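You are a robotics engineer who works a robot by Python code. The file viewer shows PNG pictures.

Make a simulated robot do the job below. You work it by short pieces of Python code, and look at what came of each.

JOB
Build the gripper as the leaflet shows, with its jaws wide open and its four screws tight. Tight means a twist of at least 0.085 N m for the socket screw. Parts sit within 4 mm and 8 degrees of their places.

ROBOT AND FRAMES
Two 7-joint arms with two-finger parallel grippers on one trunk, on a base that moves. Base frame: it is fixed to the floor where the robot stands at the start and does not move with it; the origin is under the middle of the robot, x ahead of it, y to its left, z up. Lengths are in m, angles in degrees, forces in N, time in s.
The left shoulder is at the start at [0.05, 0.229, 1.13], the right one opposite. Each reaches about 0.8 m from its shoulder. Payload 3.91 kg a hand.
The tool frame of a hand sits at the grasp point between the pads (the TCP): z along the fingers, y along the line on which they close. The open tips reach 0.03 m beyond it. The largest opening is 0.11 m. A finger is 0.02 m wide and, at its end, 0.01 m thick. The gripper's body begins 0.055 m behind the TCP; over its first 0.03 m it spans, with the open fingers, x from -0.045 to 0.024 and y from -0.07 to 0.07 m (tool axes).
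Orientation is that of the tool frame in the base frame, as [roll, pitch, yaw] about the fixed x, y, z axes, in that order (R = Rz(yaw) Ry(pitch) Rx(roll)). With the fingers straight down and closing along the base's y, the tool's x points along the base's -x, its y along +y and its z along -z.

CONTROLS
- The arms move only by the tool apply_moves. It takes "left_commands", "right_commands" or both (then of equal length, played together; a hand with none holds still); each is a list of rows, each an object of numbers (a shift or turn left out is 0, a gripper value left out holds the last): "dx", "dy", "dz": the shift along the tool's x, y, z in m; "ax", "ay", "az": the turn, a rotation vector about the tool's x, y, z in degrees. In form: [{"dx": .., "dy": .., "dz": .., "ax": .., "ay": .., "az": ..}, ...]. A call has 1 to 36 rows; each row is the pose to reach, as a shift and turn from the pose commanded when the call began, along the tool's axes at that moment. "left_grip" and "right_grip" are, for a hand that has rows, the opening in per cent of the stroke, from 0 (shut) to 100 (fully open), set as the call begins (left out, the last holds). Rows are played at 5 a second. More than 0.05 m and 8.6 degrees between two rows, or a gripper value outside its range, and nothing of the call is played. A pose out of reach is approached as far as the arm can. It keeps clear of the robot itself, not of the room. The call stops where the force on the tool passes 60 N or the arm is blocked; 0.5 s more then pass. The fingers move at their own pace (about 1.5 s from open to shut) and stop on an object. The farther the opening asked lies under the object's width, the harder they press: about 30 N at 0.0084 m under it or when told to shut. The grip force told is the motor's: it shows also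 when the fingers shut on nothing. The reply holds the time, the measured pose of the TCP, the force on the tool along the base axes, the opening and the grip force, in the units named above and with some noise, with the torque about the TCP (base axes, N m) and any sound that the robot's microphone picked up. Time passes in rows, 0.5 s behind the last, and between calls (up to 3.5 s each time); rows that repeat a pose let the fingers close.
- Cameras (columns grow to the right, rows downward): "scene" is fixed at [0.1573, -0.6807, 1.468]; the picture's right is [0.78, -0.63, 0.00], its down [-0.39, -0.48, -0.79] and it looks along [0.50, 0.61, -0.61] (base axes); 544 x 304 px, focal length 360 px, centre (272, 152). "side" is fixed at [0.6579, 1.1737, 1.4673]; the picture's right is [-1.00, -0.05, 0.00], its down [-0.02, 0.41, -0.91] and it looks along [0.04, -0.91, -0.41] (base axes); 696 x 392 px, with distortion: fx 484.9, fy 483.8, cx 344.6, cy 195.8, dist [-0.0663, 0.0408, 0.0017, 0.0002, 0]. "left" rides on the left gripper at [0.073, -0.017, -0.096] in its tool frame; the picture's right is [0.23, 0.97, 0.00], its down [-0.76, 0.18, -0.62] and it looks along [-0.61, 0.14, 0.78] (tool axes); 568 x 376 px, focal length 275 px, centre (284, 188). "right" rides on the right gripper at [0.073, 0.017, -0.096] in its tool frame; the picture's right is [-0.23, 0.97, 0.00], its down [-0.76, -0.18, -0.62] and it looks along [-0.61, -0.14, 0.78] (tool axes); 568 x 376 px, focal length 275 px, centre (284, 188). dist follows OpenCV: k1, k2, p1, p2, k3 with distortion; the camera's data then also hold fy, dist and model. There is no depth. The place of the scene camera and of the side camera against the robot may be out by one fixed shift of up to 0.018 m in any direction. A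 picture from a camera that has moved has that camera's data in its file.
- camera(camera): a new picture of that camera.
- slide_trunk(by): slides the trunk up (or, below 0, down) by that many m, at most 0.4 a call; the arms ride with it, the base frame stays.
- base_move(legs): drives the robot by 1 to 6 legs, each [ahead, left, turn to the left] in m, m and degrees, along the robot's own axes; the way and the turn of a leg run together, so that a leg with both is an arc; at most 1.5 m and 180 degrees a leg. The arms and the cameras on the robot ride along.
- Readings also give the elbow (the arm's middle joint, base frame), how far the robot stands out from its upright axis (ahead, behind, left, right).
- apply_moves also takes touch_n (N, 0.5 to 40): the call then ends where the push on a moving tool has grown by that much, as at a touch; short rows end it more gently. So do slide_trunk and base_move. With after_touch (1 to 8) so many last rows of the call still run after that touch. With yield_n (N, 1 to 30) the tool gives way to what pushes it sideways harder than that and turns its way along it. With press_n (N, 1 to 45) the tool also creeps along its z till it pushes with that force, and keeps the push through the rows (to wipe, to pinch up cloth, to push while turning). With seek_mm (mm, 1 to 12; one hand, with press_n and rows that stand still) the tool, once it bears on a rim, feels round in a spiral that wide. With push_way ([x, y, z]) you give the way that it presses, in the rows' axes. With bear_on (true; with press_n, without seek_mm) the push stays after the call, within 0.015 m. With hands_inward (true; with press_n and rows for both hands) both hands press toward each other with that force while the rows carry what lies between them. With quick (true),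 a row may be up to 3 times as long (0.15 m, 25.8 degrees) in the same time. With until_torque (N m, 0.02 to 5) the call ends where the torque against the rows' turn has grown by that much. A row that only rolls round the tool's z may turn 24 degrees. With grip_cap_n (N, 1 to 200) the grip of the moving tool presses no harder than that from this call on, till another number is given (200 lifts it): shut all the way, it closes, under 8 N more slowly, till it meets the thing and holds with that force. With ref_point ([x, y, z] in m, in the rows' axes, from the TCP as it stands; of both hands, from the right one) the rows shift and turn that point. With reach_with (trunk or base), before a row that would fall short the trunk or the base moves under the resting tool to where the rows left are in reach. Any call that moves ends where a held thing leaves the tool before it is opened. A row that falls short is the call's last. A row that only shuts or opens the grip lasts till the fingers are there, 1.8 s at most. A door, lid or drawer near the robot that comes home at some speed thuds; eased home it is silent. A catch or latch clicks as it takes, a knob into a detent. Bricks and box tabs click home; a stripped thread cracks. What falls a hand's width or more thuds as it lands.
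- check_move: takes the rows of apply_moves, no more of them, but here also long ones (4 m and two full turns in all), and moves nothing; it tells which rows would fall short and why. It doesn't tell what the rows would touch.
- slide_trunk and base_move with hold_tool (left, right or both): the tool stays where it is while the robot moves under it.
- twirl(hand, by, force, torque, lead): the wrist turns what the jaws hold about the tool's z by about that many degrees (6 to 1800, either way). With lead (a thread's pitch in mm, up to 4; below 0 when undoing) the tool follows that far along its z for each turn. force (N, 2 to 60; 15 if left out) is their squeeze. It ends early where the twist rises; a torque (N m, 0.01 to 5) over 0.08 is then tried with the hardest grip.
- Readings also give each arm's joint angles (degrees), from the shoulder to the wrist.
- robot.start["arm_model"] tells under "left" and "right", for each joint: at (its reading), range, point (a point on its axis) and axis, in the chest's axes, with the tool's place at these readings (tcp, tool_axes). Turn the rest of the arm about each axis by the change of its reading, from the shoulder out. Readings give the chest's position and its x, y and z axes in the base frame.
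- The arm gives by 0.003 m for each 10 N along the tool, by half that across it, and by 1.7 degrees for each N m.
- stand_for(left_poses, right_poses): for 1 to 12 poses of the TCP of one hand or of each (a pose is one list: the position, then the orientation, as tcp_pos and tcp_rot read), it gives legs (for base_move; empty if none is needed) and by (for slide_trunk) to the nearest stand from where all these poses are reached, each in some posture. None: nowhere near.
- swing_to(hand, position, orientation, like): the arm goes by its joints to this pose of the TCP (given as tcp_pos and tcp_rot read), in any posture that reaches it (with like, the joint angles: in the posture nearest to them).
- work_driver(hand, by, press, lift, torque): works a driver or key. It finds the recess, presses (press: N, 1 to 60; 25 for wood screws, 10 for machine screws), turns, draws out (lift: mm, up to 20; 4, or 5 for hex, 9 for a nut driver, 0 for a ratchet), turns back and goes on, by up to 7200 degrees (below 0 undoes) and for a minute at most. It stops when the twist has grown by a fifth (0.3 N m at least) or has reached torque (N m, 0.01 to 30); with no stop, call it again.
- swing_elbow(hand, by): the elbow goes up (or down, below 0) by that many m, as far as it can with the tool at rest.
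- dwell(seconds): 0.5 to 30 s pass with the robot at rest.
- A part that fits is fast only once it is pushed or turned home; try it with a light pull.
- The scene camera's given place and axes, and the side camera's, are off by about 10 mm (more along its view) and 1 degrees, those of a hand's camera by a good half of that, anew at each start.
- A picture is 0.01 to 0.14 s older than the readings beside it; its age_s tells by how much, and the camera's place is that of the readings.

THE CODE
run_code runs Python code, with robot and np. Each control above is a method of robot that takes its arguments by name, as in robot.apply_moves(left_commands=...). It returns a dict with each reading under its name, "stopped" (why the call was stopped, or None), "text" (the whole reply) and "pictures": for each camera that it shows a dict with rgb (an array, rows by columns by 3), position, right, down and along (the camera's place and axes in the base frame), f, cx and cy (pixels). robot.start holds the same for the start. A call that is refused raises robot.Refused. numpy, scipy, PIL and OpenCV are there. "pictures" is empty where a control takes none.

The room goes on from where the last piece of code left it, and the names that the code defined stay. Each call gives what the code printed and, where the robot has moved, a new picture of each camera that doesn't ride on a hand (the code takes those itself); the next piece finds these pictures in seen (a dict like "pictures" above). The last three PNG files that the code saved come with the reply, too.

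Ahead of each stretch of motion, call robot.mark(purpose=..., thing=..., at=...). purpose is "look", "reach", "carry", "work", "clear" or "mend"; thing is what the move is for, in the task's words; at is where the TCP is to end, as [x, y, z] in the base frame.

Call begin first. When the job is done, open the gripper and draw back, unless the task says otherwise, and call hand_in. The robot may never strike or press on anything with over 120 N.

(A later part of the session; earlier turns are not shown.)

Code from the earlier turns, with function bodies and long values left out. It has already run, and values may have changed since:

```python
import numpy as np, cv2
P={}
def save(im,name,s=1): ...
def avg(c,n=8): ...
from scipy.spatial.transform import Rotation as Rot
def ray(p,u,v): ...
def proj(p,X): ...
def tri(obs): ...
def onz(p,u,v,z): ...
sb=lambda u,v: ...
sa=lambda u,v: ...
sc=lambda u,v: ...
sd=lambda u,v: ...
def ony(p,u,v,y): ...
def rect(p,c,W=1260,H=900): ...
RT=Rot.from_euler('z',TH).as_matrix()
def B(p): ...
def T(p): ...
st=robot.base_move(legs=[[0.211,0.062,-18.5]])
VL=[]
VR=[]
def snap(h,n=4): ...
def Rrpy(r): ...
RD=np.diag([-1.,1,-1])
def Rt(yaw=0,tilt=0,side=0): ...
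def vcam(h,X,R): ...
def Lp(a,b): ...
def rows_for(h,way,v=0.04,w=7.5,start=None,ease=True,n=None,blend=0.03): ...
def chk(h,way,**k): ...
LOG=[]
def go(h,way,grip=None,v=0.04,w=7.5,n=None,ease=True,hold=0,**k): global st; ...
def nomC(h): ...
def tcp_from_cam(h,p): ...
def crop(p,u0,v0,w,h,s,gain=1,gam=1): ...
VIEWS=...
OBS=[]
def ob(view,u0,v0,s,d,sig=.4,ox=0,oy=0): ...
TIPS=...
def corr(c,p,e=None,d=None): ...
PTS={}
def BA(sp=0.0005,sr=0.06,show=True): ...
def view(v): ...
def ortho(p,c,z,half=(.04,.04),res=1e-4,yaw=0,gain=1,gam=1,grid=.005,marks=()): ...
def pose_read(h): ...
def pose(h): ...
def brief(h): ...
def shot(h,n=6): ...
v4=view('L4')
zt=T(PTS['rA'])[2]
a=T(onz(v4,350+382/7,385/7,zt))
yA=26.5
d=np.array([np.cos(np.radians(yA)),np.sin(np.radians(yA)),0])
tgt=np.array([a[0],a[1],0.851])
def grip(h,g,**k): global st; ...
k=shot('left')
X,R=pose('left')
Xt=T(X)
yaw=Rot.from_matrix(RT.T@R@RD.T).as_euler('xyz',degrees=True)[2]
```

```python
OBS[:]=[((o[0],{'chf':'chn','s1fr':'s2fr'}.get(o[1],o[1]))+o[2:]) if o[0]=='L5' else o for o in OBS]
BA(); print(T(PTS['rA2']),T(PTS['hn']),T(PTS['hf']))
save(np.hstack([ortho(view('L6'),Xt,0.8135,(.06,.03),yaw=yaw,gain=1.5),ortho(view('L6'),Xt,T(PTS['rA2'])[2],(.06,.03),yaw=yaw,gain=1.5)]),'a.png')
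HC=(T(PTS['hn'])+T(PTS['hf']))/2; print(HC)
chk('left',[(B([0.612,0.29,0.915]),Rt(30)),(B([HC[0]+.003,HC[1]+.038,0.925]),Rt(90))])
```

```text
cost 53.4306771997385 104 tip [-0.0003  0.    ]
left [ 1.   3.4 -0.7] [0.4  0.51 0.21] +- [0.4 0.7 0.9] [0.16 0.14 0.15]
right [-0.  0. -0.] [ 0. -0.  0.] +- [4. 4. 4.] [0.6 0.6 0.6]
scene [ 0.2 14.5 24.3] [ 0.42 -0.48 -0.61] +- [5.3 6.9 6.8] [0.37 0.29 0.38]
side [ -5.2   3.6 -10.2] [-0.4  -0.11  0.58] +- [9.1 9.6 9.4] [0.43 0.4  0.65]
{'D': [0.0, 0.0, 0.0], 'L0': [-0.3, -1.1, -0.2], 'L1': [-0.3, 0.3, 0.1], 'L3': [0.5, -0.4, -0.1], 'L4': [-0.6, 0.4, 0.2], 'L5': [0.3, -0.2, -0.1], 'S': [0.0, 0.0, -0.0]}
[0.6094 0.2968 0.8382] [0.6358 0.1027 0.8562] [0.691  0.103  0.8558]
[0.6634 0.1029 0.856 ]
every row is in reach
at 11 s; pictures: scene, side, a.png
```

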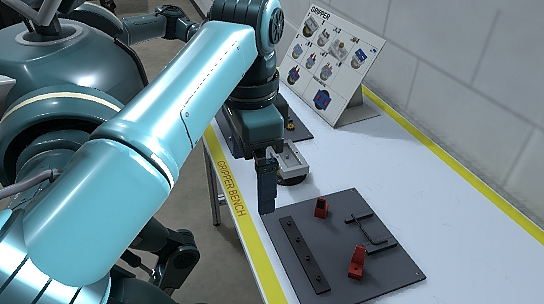

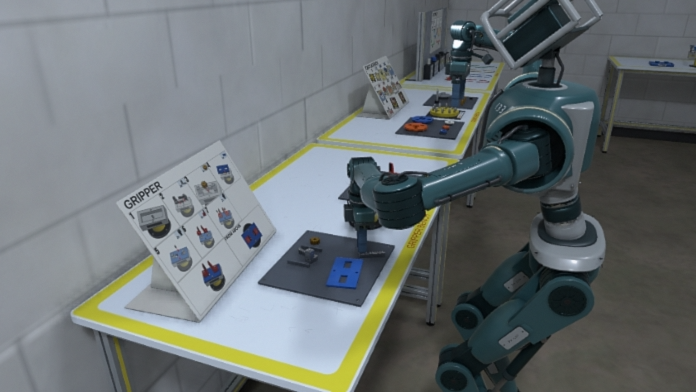

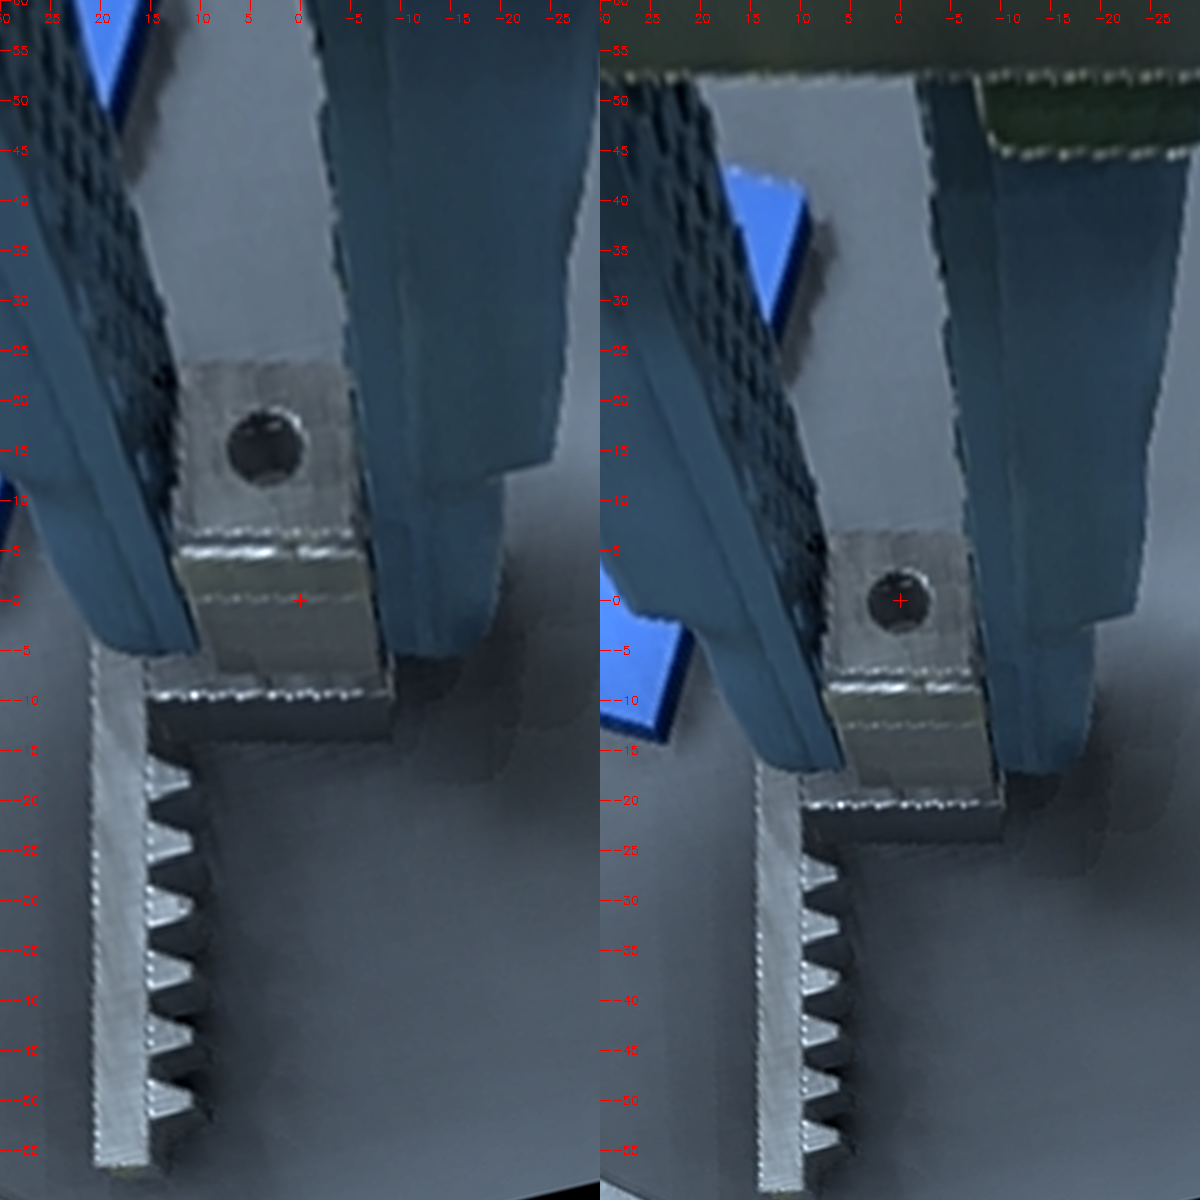

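```python
robot.mark(purpose='carry',thing='the first rack',at=list(B([HC[0],HC[1]+.040,0.895])))
go('left',[(B([0.610,0.295,0.875]),Rt(27)),(B([0.618,0.268,0.915]),Rt(40)),(B([0.645,0.19,0.925]),Rt(72)),(B([HC[0]+.003,HC[1]+.037,0.918]),Rt(90))],v=0.03,w=7)
k=shot('left')
save(crop(VIEWS[k][1],130,0,300,240,5),'a.png')
print(st['left_joint angles'],st['left_elbow'])
```

```text
left t 14.1 T [0.6679 0.14   0.9176] read [0.6687 0.1384 0.918 ] rpy [ 0.13 -0.15 89.94] F [-0.2  0.5 -2.3] M [0.03 0.01 0.04] w 0.0156 g 29.8 stop None
   ["left joints allow a turn about the tool's z of: [150.0, -190.0]"]
view L7
[85.1, 20.7, -88.1, 89.8, -94.5, 90.3, -20.8] [0.6441, 0.2224, 1.1082]
at 14 s; pictures: scene, side, a.png
```

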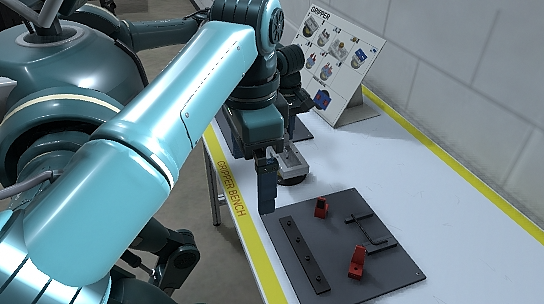

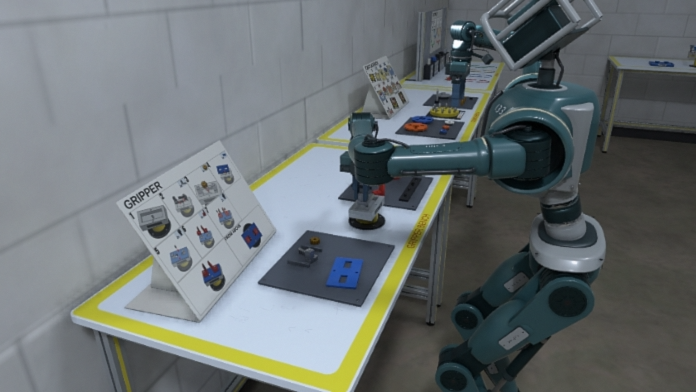

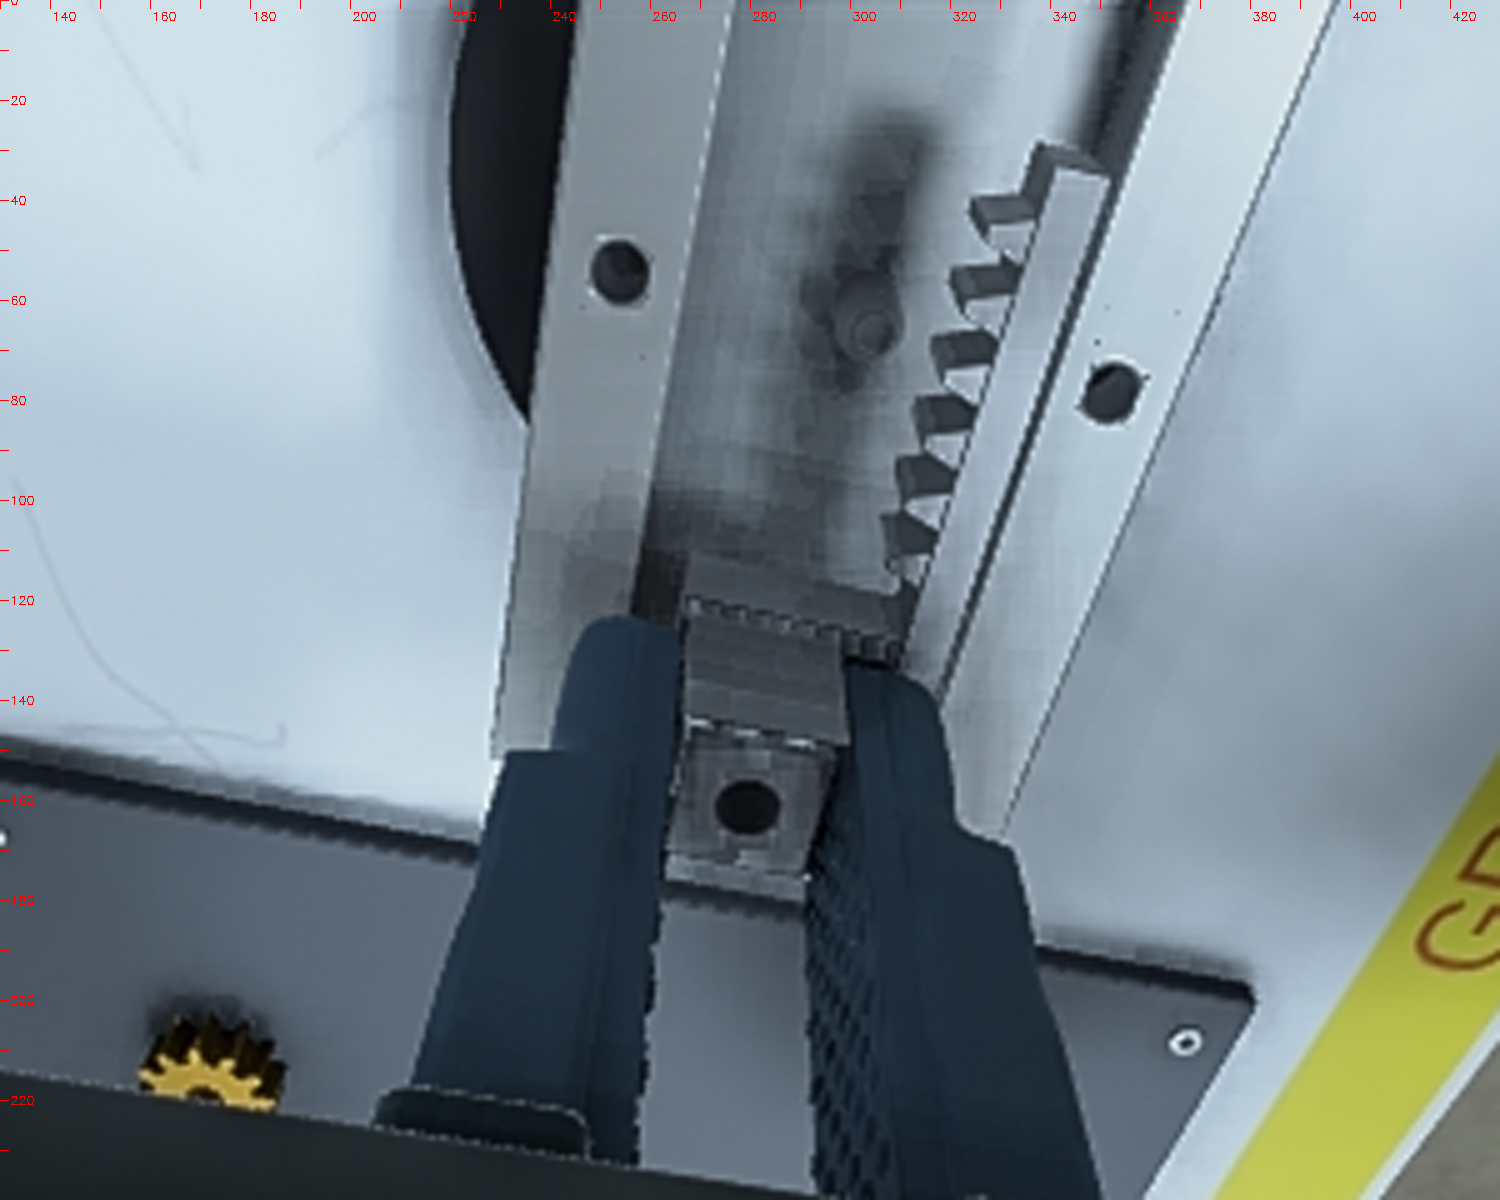

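```python
ob('L7',130,0,5,dict(hf=(620,272),hn=(1111,392),pin=(869,330),mnr=(1185,1042)),sig=.3)
BA(); print({n:T(PTS[n]) for n in ('hn','hf','pin','rA','rA2','rB','gear','mnr','chf')})
HC=(T(PTS['hn'])+T(PTS['hf']))/2; print(HC)
save(ortho(view('L7'),HC,HC[2],(.045,.07)),'a.png')
```

```text
cost 68.21508661680079 111 tip [-0.0003  0.    ]
left [ 1.2  3.4 -1.1] [0.42 0.5  0.19] +- [0.4 0.7 0.9] [0.14 0.14 0.14]
right [-0. -0.  0.] [ 0. -0.  0.] +- [4. 4. 4.] [0.6 0.6 0.6]
scene [-1.7 11.2 27.2] [ 0.3  -0.43 -0.62] +- [5.1 6.1 6.8] [0.34 0.29 0.35]
side [-5.4  4.  -9.6] [-0.36 -0.06  0.62] +- [9.1 9.6 9.3] [0.43 0.4  0.65]
{'D': [0.0, 0.0, 0.0], 'L0': [0.3, -0.7, -0.2], 'L1': [0.0, 0.8, -0.1], 'L3': [0.3, -0.3, -0.0], 'L4': [-0.8, 0.6, 0.4], 'L5': [0.3, 0.0, 0.0], 'L7': [-0.0, -1.8, -0.2], 'S': [0.0, 0.0, -0.0]}
{'hn': array([0.6347, 0.1035, 0.8581]), 'hf': array([0.6899, 0.104 , 0.8573]), 'pin': array([0.6624, 0.1038, 0.8564]), 'rA': array([0.6769, 0.2827, 0.837 ]), 'rA2': array([0.6089, 0.2969, 0.8389]), 'rB': array([0.7218, 0.3785, 0.8367]), 'gear': array([0.7488, 0.2869, 0.8144]), 'mnr': array([0.5534, 0.2353, 0.8051]), 'chf': array([0.6449, 0.4035, 0.8086])}
[0.6623 0.1037 0.8577]
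at 14 s; pictures: a.png
```

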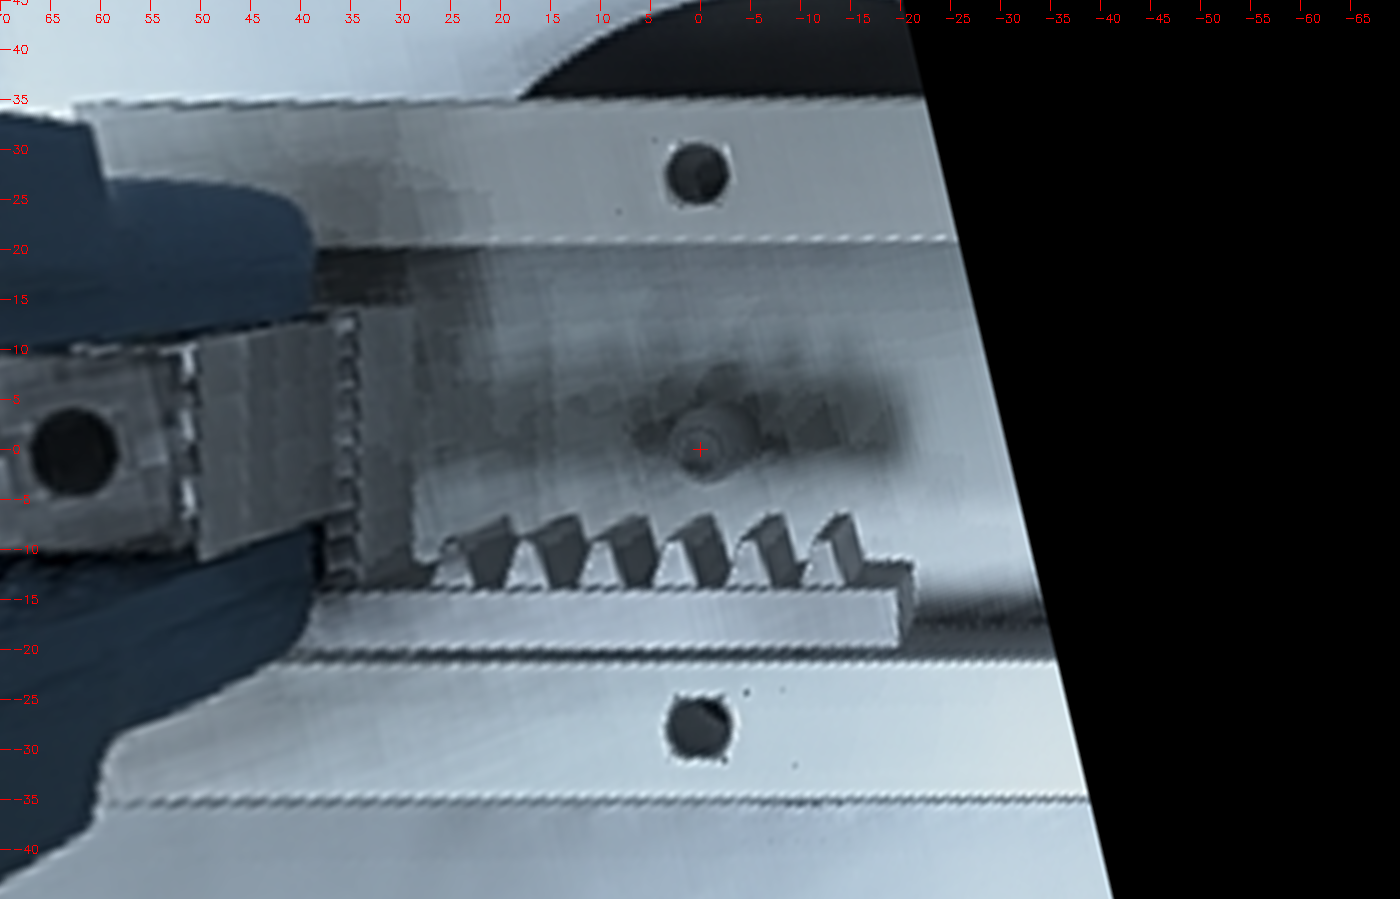

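```python
P['left']['tcp']=np.array(robot.start['left_tcp_pos']);P['left']['rot']=np.array(robot.start['left_tcp_rot'])
P['right']['tcp']=np.array(robot.start['right_tcp_pos']);P['right']['rot']=np.array(robot.start['right_tcp_rot'])
V_cam=dict(VIEWS)
def fromread(h,p,al=1.):
    q=dict(p); Xc,Rc=tcp_from_cam(h,p); Xr,Rr=p['tcp'],Rrpy(p['rot'])
    q.update(vcam(h,Xc+(Xr-Xc)*al,Rc@Rot.from_rotvec(al*Rot.from_matrix(Rc.T@Rr).as_rotvec()).as_matrix())); return q
for k,(h,p) in V_cam.items():
    if h in('left','right'):
        Xc,Rc=tcp_from_cam(h,p); print(k,(T(p['tcp']-Xc)*1e3).round(1),(Rc.T@(p['tcp']-Xc)*1e3).round(1),np.degrees(Rot.from_matrix(Rc.T@Rrpy(p['rot'])).as_rotvec()).round(2))
for al in (0,.5,1):
    VIEWS.update({k:(h,fromread(h,p,al)) for k,(h,p) in V_cam.items() if h in('left','right')})
    print('alpha',al); BA(sp=.0003,sr=.05); print({n:T(PTS[n]) for n in ('hn','hf','rA','rA2','gear','mnr','chf')})
```

```text
L0 [-0.  -0.4 -0.7] [ 0.1 -0.4  0.7] [ 0.08 -0.04  0.07]
L1 [-1.5  1.9  1. ] [ 1.5  1.9 -1. ] [ 0.02  0.06 -0.05]
L2 [-1.1 -0.2 -0.2] [ 1.  -0.2 -0.5] [ 0.14 -0.    0.13]
L3 [ 1.2 -1.5  1.2] [-1.2 -1.5 -1.2] [ 0.06 -0.18 -0.01]
R0 [-1.4  1.3  1.1] [ 0.9  1.7 -1.1] [ 0.03 -0.01  0.07]
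R1 [ 1.3 -1.8  0.9] [-1.3 -1.8 -0.9] [-0.1  -0.05  0.13]
L4 [0.5 0.  0.3] [-0.5 -0.1 -0.3] [-0.05  0.03 -0.12]
L5 [1.3 0.7 0.2] [-1.5  0.1 -0.2] [ 0.06 -0.08 -0.19]
L6 [1.3 0.8 0.1] [-1.5  0.1 -0.2] [-0.   -0.09 -0.27]
L7 [ 0.8 -1.6  0.4] [ 1.6 -0.8 -0.4] [ 0.03  0.05 -0.06]
alpha 0
cost 85.63606472753017 111 tip [-0.0002  0.0001]
left [ 1.2  3.4 -1.3] [0.41 0.53 0.16] +- [0.4 0.7 0.9] [0.11 0.11 0.12]
right [ 0. -0. -0.] [ 0. -0. -0.] +- [4. 4. 4.] [0.6 0.6 0.6]
scene [-1.9  9.7 26.6] [ 0.22 -0.43 -0.64] +- [5.  5.9 6.6] [0.33 0.28 0.35]
side [ -5.1   4.6 -11.1] [-0.34 -0.08  0.62] +- [9.  9.6 9.4] [0.43 0.39 0.65]
{'D': [0.0, 0.0, -0.0], 'L0': [0.1, -0.5, -0.1], 'L1': [0.0, 0.5, -0.1], 'L3': [0.3, -0.2, 0.0], 'L4': [-0.6, 0.5, 0.2], 'L5': [0.2, 0.0, 0.0], 'L7': [-0.0, -1.2, -0.1], 'S': [0.0, 0.0, -0.0]}
{'hn': array([0.6345, 0.1037, 0.8586]), 'hf': array([0.6897, 0.1042, 0.8577]), 'rA': array([0.6768, 0.2828, 0.837 ]), 'rA2': array([0.6089, 0.297 , 0.8385]), 'gear': array([0.7488, 0.2871, 0.8144]), 'mnr': array([0.5532, 0.2353, 0.8055]), 'chf': array([0.6449, 0.4038, 0.8083])}
alpha 0.5
cost 64.93842166320218 111 tip [-0.0003  0.0001]
left [ 1.6  3.2 -1.3] [0.34 0.37 0.3 ] +- [0.3 0.7 0.9] [0.11 0.1  0.12]
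right [ 0. -0. -0.] [ 0.  0. -0.] +- [4. 4. 4.] [0.6 0.6 0.6]
scene [-4.4 10.1 26.6] [ 0.26 -0.27 -0.57] +- [5.  5.9 6.6] [0.33 0.28 0.34]
side [ -6.4   4.  -10. ] [-0.34 -0.03  0.78] +- [9.1 9.5 9.3] [0.43 0.4  0.66]
{'D': [0.0, 0.0, 0.0], 'L0': [0.2, -0.1, -0.1], 'L1': [0.1, 0.2, -0.1], 'L3': [0.1, 0.2, -0.0], 'L4': [-0.3, 0.4, 0.3], 'L5': [0.2, -0.2, -0.0], 'L7': [-0.1, -0.7, -0.1], 'S': [0.0, 0.0, -0.0]}
{'hn': array([0.6346, 0.1036, 0.8587]), 'hf': array([0.6897, 0.1038, 0.8582]), 'rA': array([0.6774, 0.2824, 0.8374]), 'rA2': array([0.6095, 0.297 , 0.8388]), 'gear': array([0.7494, 0.2867, 0.8148]), 'mnr': array([0.5536, 0.2355, 0.8057]), 'chf': array([0.6458, 0.4035, 0.8088])}
alpha 1
cost 65.47588379200326 111 tip [-0.0003  0.    ]
left [ 1.9  3.1 -1.2] [0.28 0.21 0.43] +- [0.3 0.7 0.9] [0.11 0.1  0.12]
right [ 0. -0. -0.] [0. 0. 0.] +- [4. 4. 4.] [0.6 0.6 0.6]
scene [-6.8 10.6 26.3] [ 0.3  -0.12 -0.52] +- [5.  5.9 6.6] [0.33 0.28 0.35]
side [-7.6  3.5 -9.2] [-0.35  0.01  0.93] +- [9.3 9.5 9.2] [0.43 0.4  0.67]
{'D': [0.0, 0.0, 0.0], 'L0': [0.2, 0.4, -0.1], 'L1': [0.2, -0.1, -0.0], 'L3': [-0.1, 0.6, -0.1], 'L4': [-0.1, 0.2, 0.3], 'L5': [0.2, -0.3, -0.1], 'L7': [-0.2, -0.3, -0.1], 'S': [-0.0, 0.0, -0.0]}
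{'hn': array([0.6347, 0.1034, 0.8587]), 'hf': array([0.6898, 0.1034, 0.8586]), 'rA': array([0.678 , 0.2821, 0.8377]), 'rA2': array([0.6101, 0.2971, 0.8391]), 'gear': array([0.7501, 0.2863, 0.8151]), 'mnr': array([0.5541, 0.2357, 0.8057]), 'chf': array([0.6467, 0.4033, 0.8092])}
at 14 s; pictures: none, as the robot has not moved
```

```python
AL=0.75
VIEWS.update({k:(h,fromread(h,p,AL)) for k,(h,p) in V_cam.items() if h in('left','right')})
BA(sp=.0004,sr=.05,show=False)
def pose(h):
    p=robot.camera(camera=h)['pictures'][h]; p['tcp']=np.array(st[h+'_tcp_pos']); p['rot']=np.array(st[h+'_tcp_rot'])
    return tcp_from_cam(h,fromread(h,p,AL))
def shot(h,n=6):
    p=snap(h,n); k=('L' if h=='left' else 'R')+str(len(VL if h=='left' else VR)); V_cam[k]=(h,p); VIEWS[k]=(h,fromread(h,p,AL)); print('view',k); return k
def raw(k): return corr(*VIEWS[k])
def tp(k): return tcp_from_cam(*VIEWS[k])
def yawof(R): return Rot.from_matrix(RT.T@R@RD.T).as_euler('xyz',degrees=True)[2]
cc=(T(PTS['chn'])+T(PTS['chf']))/2; d=T(PTS['chf'])-T(PTS['chn']); yc=np.degrees(np.arctan2(d[1],d[0])); print(cc,yc,np.linalg.norm(d))
save(ortho(view('L4'),cc,cc[2],(.04,.07),yaw=yc),'a.png')
save(ortho(view('L3'),cc,cc[2],(.04,.07),yaw=yc),'b.png')
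print({n:T(PTS[n]) for n in ('hn','hf','pin','rA','rA2','gear','mnr','chf')})
for n,uv in dict(hf=(620,272),hn=(1111,392)).items(): print(n,T(onz(raw('L7'),130+uv[0]/5,uv[1]/5,0.8583)))
print(T(pose('left')[0]))
```

```text
[0.6191 0.3979 0.8095] 11.164621076355624 0.05521231576143492
{'hn': array([0.6347, 0.1034, 0.8587]), 'hf': array([0.6898, 0.1035, 0.8583]), 'pin': array([0.6625, 0.1035, 0.857 ]), 'rA': array([0.6777, 0.2823, 0.8376]), 'rA2': array([0.6098, 0.297 , 0.8392]), 'gear': array([0.7497, 0.2864, 0.8151]), 'mnr': array([0.5539, 0.2355, 0.8056]), 'chf': array([0.6462, 0.4032, 0.8092])}
hf [0.6898 0.1044 0.8583]
hn [0.6345 0.1043 0.8583]
[0.6685 0.1388 0.9179]
at 14 s; pictures: a.png, b.png
```

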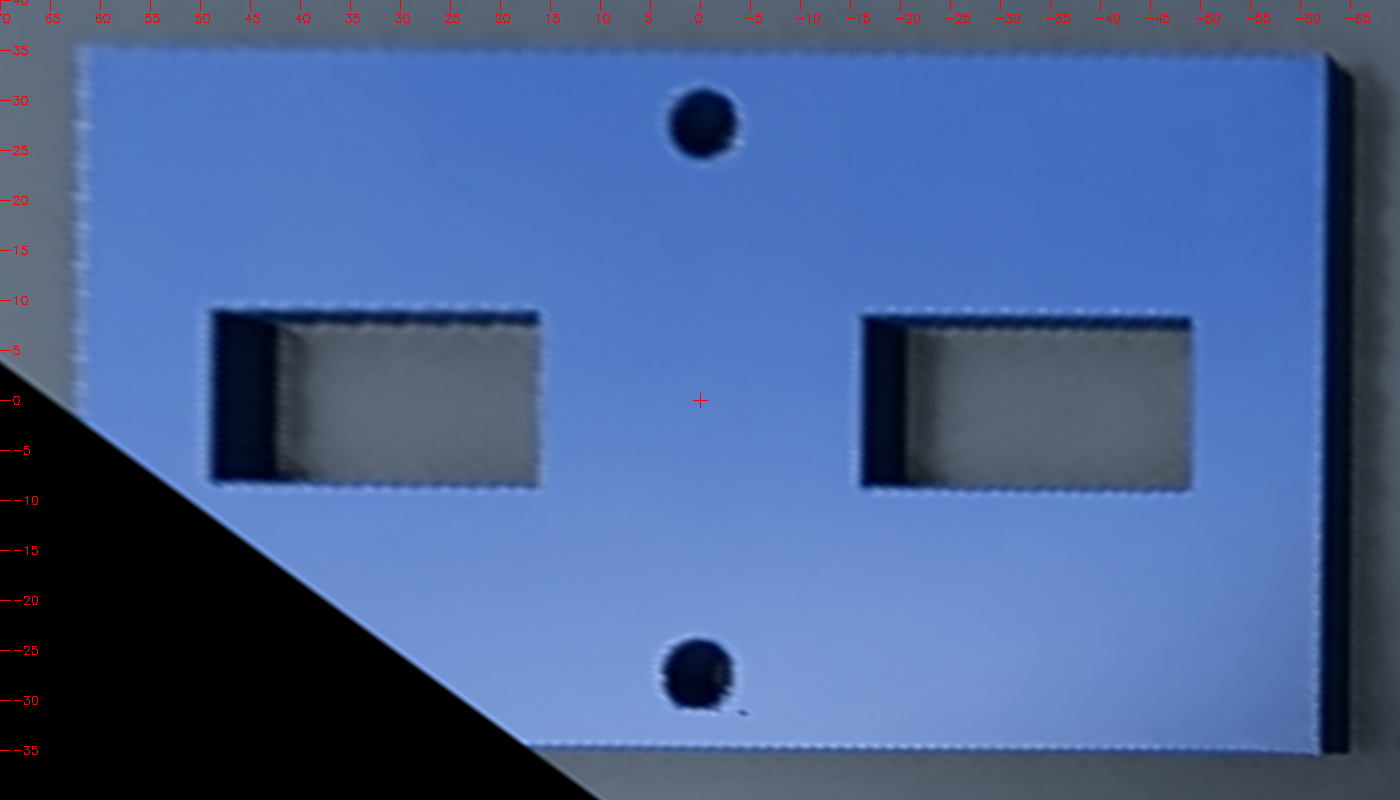

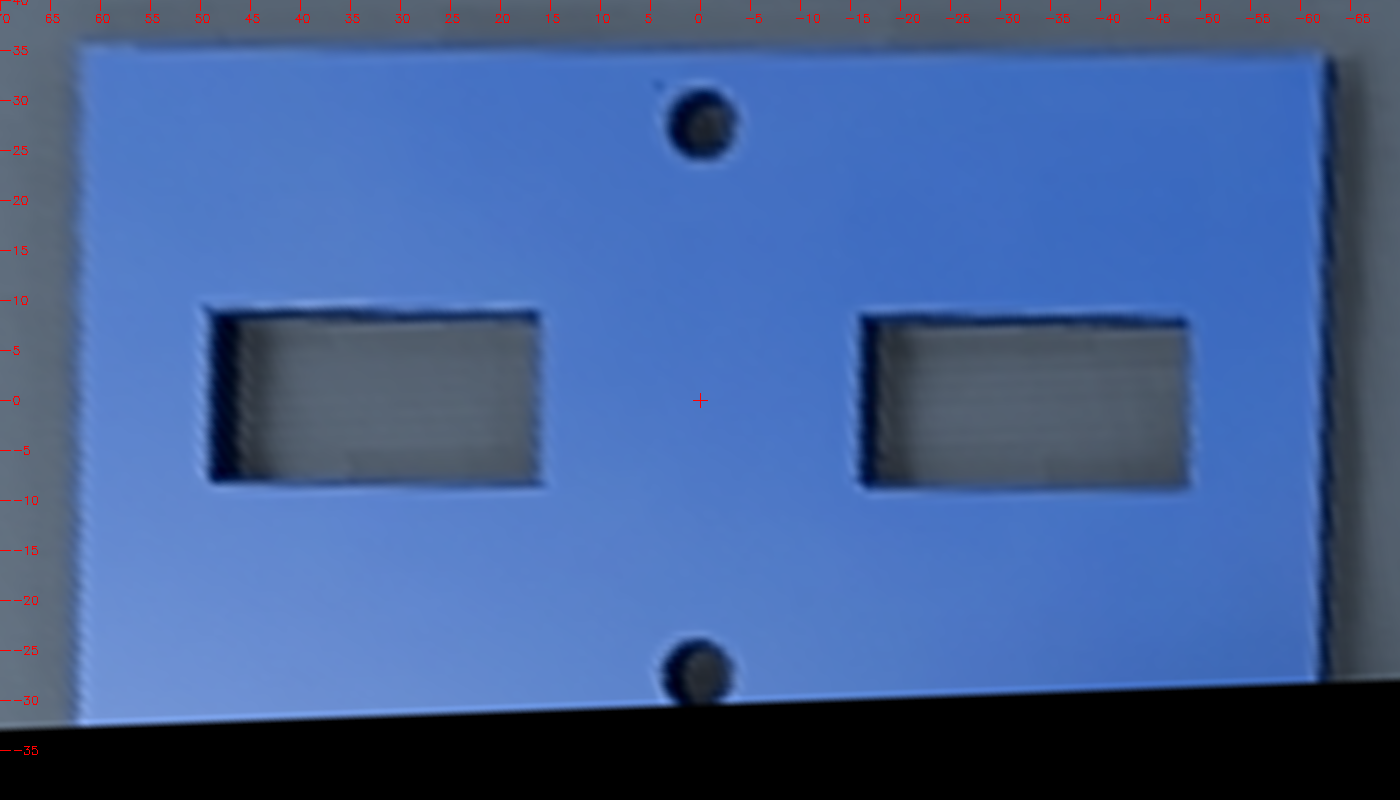

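```python
H0=np.array([0.66215,0.1043,0])
go('left',[(B(H0+[.002,.038,0.9085]),Rt(90.2)),(B(H0+[.002,.038,0.893]),Rt(90.2))],v=0.004,touch_n=4)
k=shot('left')
save(crop(VIEWS[k][1],200,0,200,200,6),'a.png')
```

```text
left t 16.5 T [0.6628 0.1423 0.8942] read [0.6631 0.1425 0.8942] rpy [ 0.08 -0.08 90.16] F [-0.3  0.1  1.1] M [ 0.   -0.04 -0.01] w 0.0156 g 30.0 stop stopped in row 8 (left hand): the force on the tool changed by as much as was asked; the commanded pose now lies on the row's line, as far along as the tool got
   ["left joints allow a turn about the tool's z of: [150.0, -190.0]", "stopped in row 8 (left hand): the force on the tool changed by as much as was asked; the commanded pose now lies on the row's line, as far along as the tool got"]
view L8
at 16 s; pictures: scene, side, a.png
```

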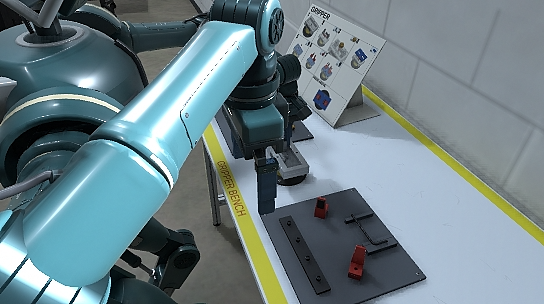

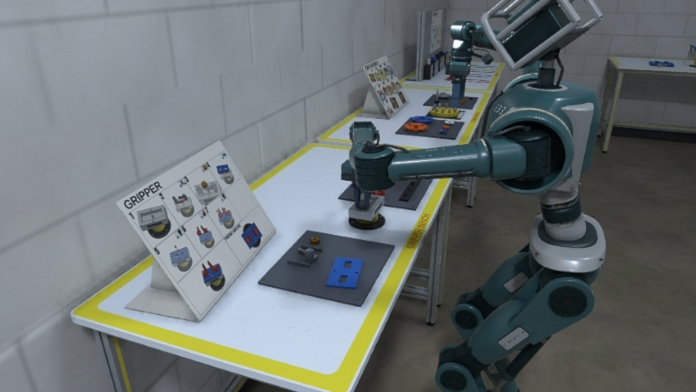

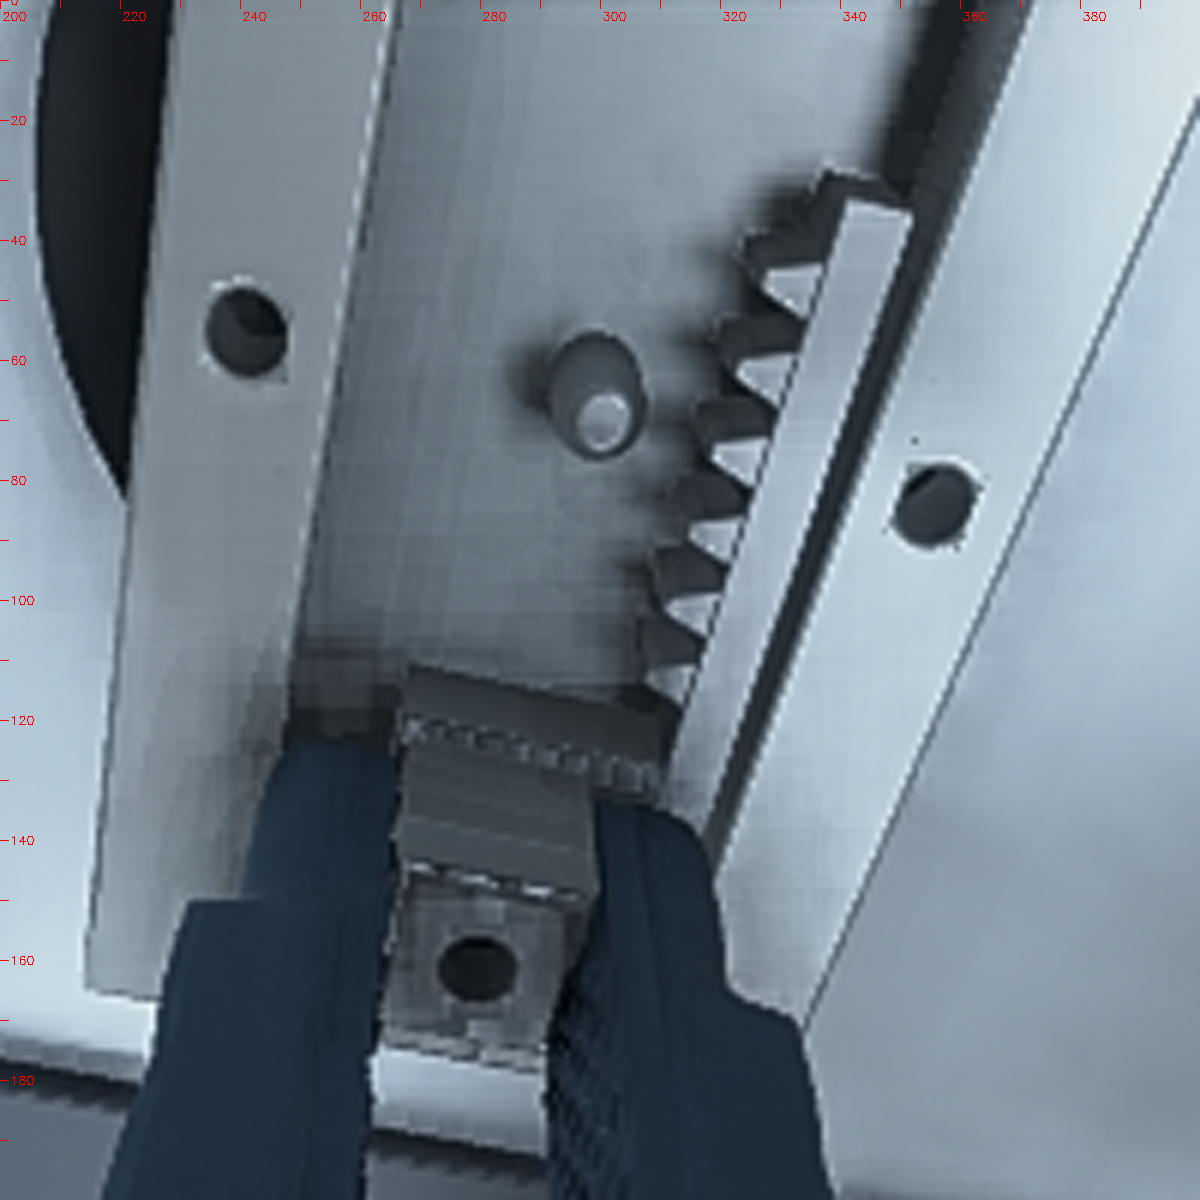

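```python
ob('L8',200,0,6,dict(hf=(246,332),hn=(935,505),pin=(603,420),ofl=(85,987)),sig=.3)
BA(sp=.0004,sr=.05); print({n:T(PTS[n]) for n in ('hn','hf','pin','rA','rA2','gear','mnr','chf')})
zh=(PTS['hn'][2]+PTS['hf'][2])/2
def hcen(k,zz=None):
    o={o[1]:T(onz(raw(k),o[2],o[3],zz or zh)) for o in OBS if o[0]==k and o[1] in('hn','hf')}
    d=o['hf']-o['hn']; print('holes',o,'dist',np.linalg.norm(d),'yaw',np.degrees(np.arctan2(d[1],d[0]))); return (o['hn']+o['hf'])/2
H0=hcen('L8'); print(H0,T(tp('L8')[0])-H0)
save(np.vstack([ortho(raw('L8'),H0+[0,.015,0],zh,(.033,.05)),ortho(raw('L8'),H0+[0,.015,0],zh-.001,(.033,.05))]),'a.png')
```

```text
cost 68.29425117486068 119 tip [-0.0003  0.0001]
left [ 1.7  3.2 -1.3] [0.33 0.28 0.38] +- [0.4 0.7 0.9] [0.12 0.11 0.13]
right [-0. -0.  0.] [ 0. -0.  0.] +- [4. 4. 4.] [0.6 0.6 0.6]
scene [-5.6 10.2 27.3] [ 0.28 -0.21 -0.49] +- [5.1 5.9 6.6] [0.33 0.28 0.34]
side [-7.1  3.5 -8.6] [-0.35  0.01  0.85] +- [9.2 9.5 9.2] [0.43 0.4  0.67]
{'D': [0.0, 0.0, 0.0], 'L0': [0.4, 0.3, -0.1], 'L1': [0.2, 0.1, -0.1], 'L3': [-0.0, 0.5, -0.2], 'L4': [-0.4, 0.4, 0.5], 'L5': [0.2, -0.2, -0.0], 'L7': [-0.5, -0.3, -0.0], 'L8': [0.4, -0.5, -0.1], 'S': [0.0, 0.0, -0.0]}
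{'hn': array([0.6343, 0.1036, 0.859 ]), 'hf': array([0.6894, 0.1036, 0.8586]), 'pin': array([0.6618, 0.1037, 0.8578]), 'rA': array([0.6774, 0.2822, 0.8378]), 'rA2': array([0.6096, 0.297 , 0.8394]), 'gear': array([0.7494, 0.2864, 0.8153]), 'mnr': array([0.5537, 0.2355, 0.8061]), 'chf': array([0.646 , 0.4032, 0.8094])}
holes {'hf': array([0.6889, 0.1039, 0.8588]), 'hn': array([0.6337, 0.1041, 0.8588])} dist 0.05517426761462009 yaw -0.2847898364092968
[0.6613 0.104  0.8588] [0.0015 0.0384 0.0354]
at 16 s; pictures: a.png
```

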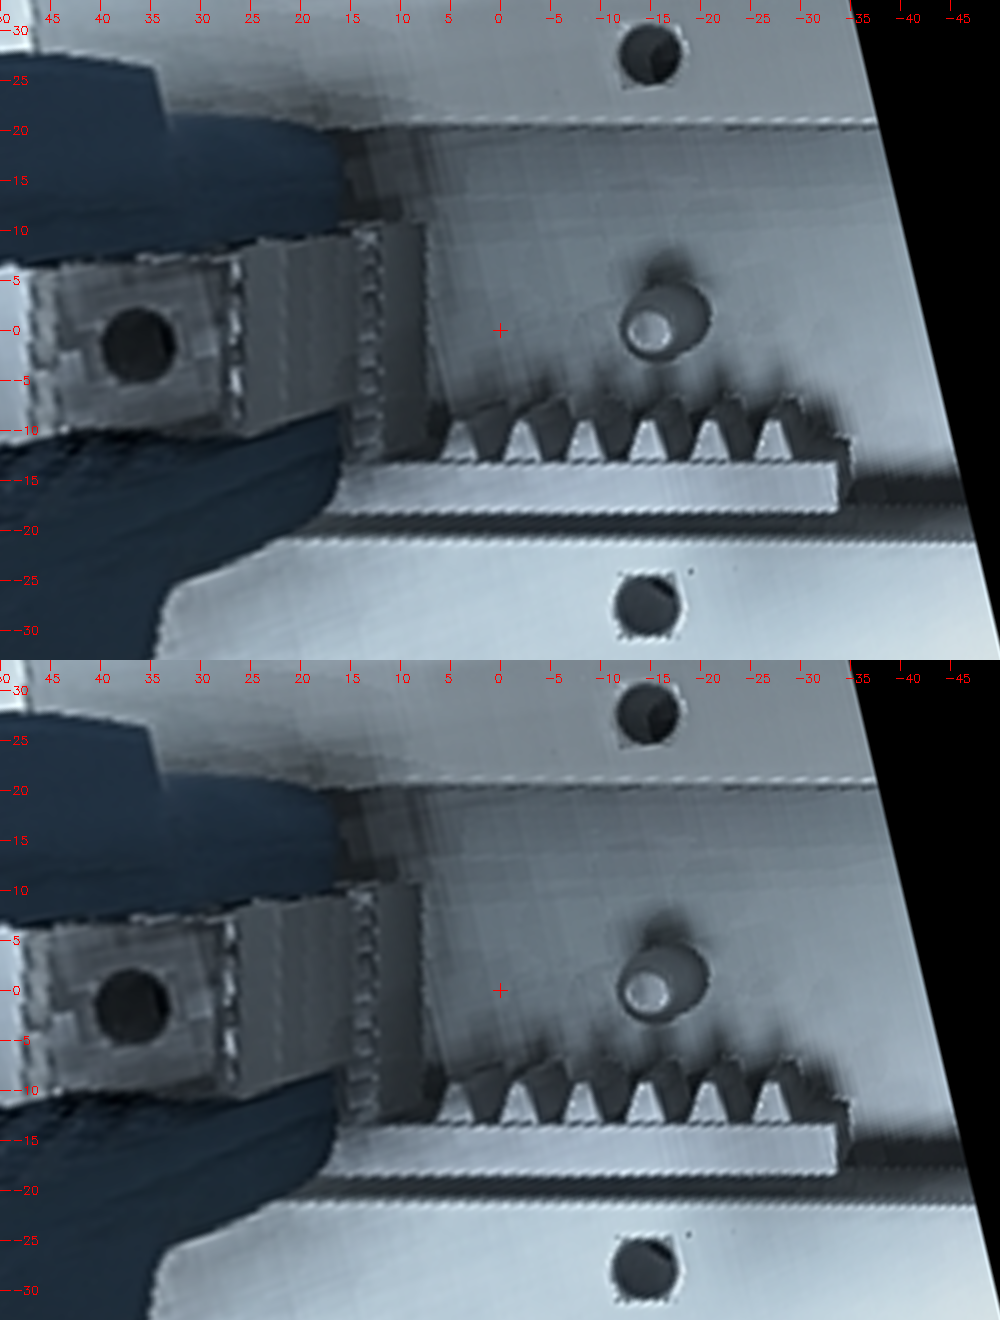

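```python
X,R=pose('left'); Xt=T(X)
go('left',[(B(Xt+[-.0019,.0015,.0004]),R),(B(Xt+[-.0019,.0036,.0004]),R)],v=0.0008,touch_n=3,ease=False)
k=shot('left')
def holes(k,guess,zz,r=0.0033,show=False):
    "centres of dark round holes near the guesses (table frame), found in the rectified picture"
    out=[]
    for g in guess:
        c=np.array(g[:2],float)
        for it in range(2):
            im=ortho(raw(k),c,zz,(.008,.008),grid=0).astype(np.float32).mean(2)
            yy,xx=np.mgrid[-50:51,-50:51]; rr=np.hypot(xx,yy)*1e-4
            ker=np.where(rr<r-.0003,0,0).astype(np.float32); a=(rr>r-.0012)&(rr<r-.0001); b=(rr>r+.0001)&(rr<r+.0012)
            ker=b/b.sum()-a/a.sum(); s=cv2.filter2D(im,-1,ker.astype(np.float32))[40:120,40:120]
            i,j=np.unravel_index(s.argmax(),s.shape); c=c-np.array([i+40+.5-80,j+40+.5-80])*1e-4
        out.append(np.r_[c,zz])
    return out
def hc(k,zz=None,r=.0032):
    zz=zz or zh
    a,b=holes(k,[H0+[-.0276,0,0],H0+[.0276,0,0]],zz,r); d=b-a
    print('centre',(a+b)/2,'dist',round(np.linalg.norm(d),4),'yaw',round(np.degrees(np.arctan2(d[1],d[0])),2),'tcp rel',T(tp(k)[0])-(a+b)/2); return (a+b)/2
H0=hc(k)
save(ortho(raw(k),H0+[0,.015,0],zh-.001,(.033,.05)),'a.png')
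```

```text
left t 17.9 T [0.6611 0.1453 0.8951] read [0.6609 0.1452 0.895 ] rpy [-0.   -0.01 90.14] F [ 1.9 -0.5 -0.1] M [-0.03 -0.02 -0.01] w 0.0156 g 30.5 stop None
   ["left joints allow a turn about the tool's z of: [150.0, -190.0]"]
view L9
centre [0.6611 0.1038 0.8588] dist 0.0552 yaw -0.21 tcp rel [-0.      0.0415  0.0363]
at 18 s; pictures: scene, side, a.png
```

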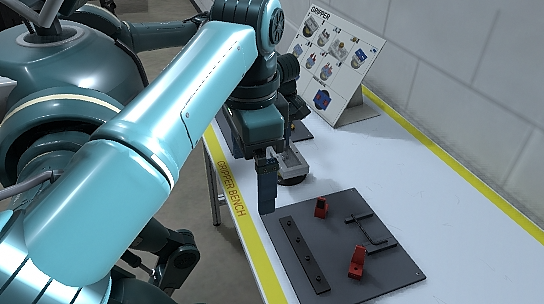

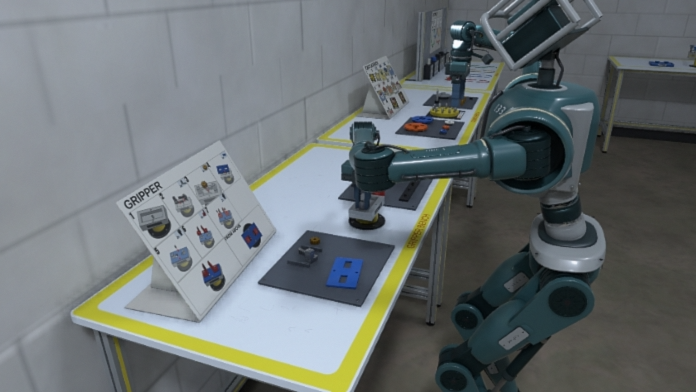

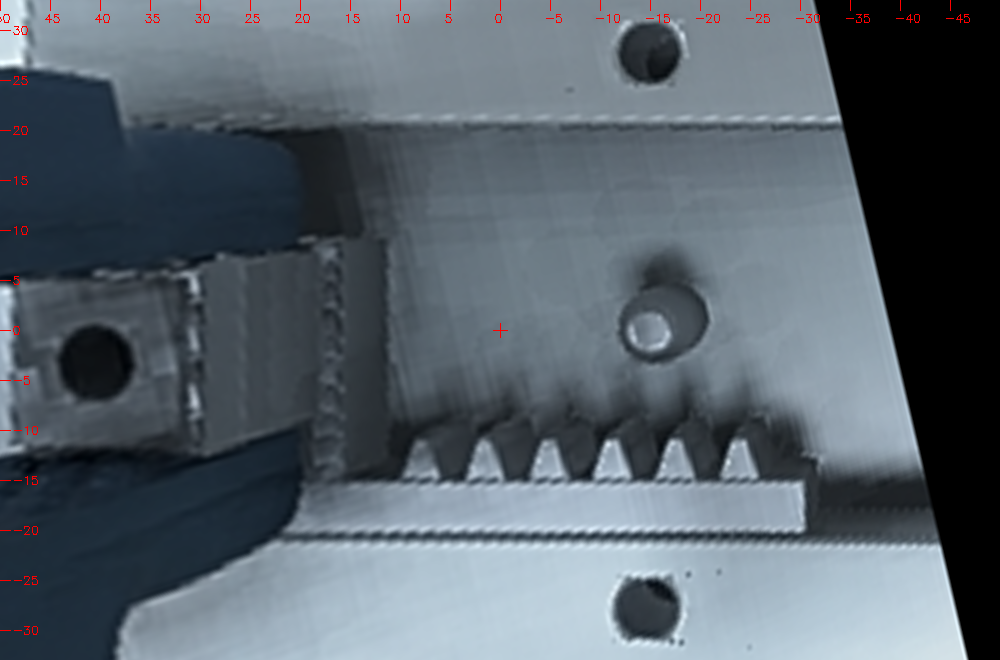

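```python
robot.mark(purpose='clear',thing='the first rack',at=list(B([0.661,0.145,0.925])))
X,R=pose('left'); Xt=T(X)
st=robot.apply_moves(left_commands=[{'dz':0.0006},{'dz':0.0006}],left_grip=34); brief('left')
k=shot('left'); save(ortho(raw(k),H0+[0,.015,0],zh-.001,(.033,.05)),'a.png')
b=T(PTS['rB']); print(b)
robot.mark(purpose='reach',thing='the second rack',at=list(B([b[0],b[1],0.852])))
go('left',[(B(Xt+[0,0,.035]),R),(B([0.69,0.27,0.94]),Rt(80)),(B([b[0],b[1],0.895]),Rt(70.9))],v=0.035)
k=shot('left'); save(crop(VIEWS[k][1],130,0,300,240,5),'b.png')
```

```text
left t 18.9 T [0.6607 0.146  0.8943] read [0.6609 0.1457 0.8944] rpy [-0.01 -0.02 90.15] F [0.2 0.9 0. ] M [-0.01 -0.01  0.02] w 0.0376 g 0.0 stop None
   ["left joints allow a turn about the tool's z of: [150.0, -190.0]"]
view L10
[0.7228 0.3779 0.8376]
left t 21.6 T [0.7228 0.3776 0.8943] read [0.7223 0.3773 0.8943] rpy [ 0.09  0.13 70.89] F [ 0.1 -0.2 -0.7] M [ 0.05 -0.02  0.02] w 0.0376 g 0.1 stop None
   ["left joints allow a turn about the tool's z of: [100.0, -240.0]"]
view L11
at 22 s; pictures: scene, side, a.png, b.png
```

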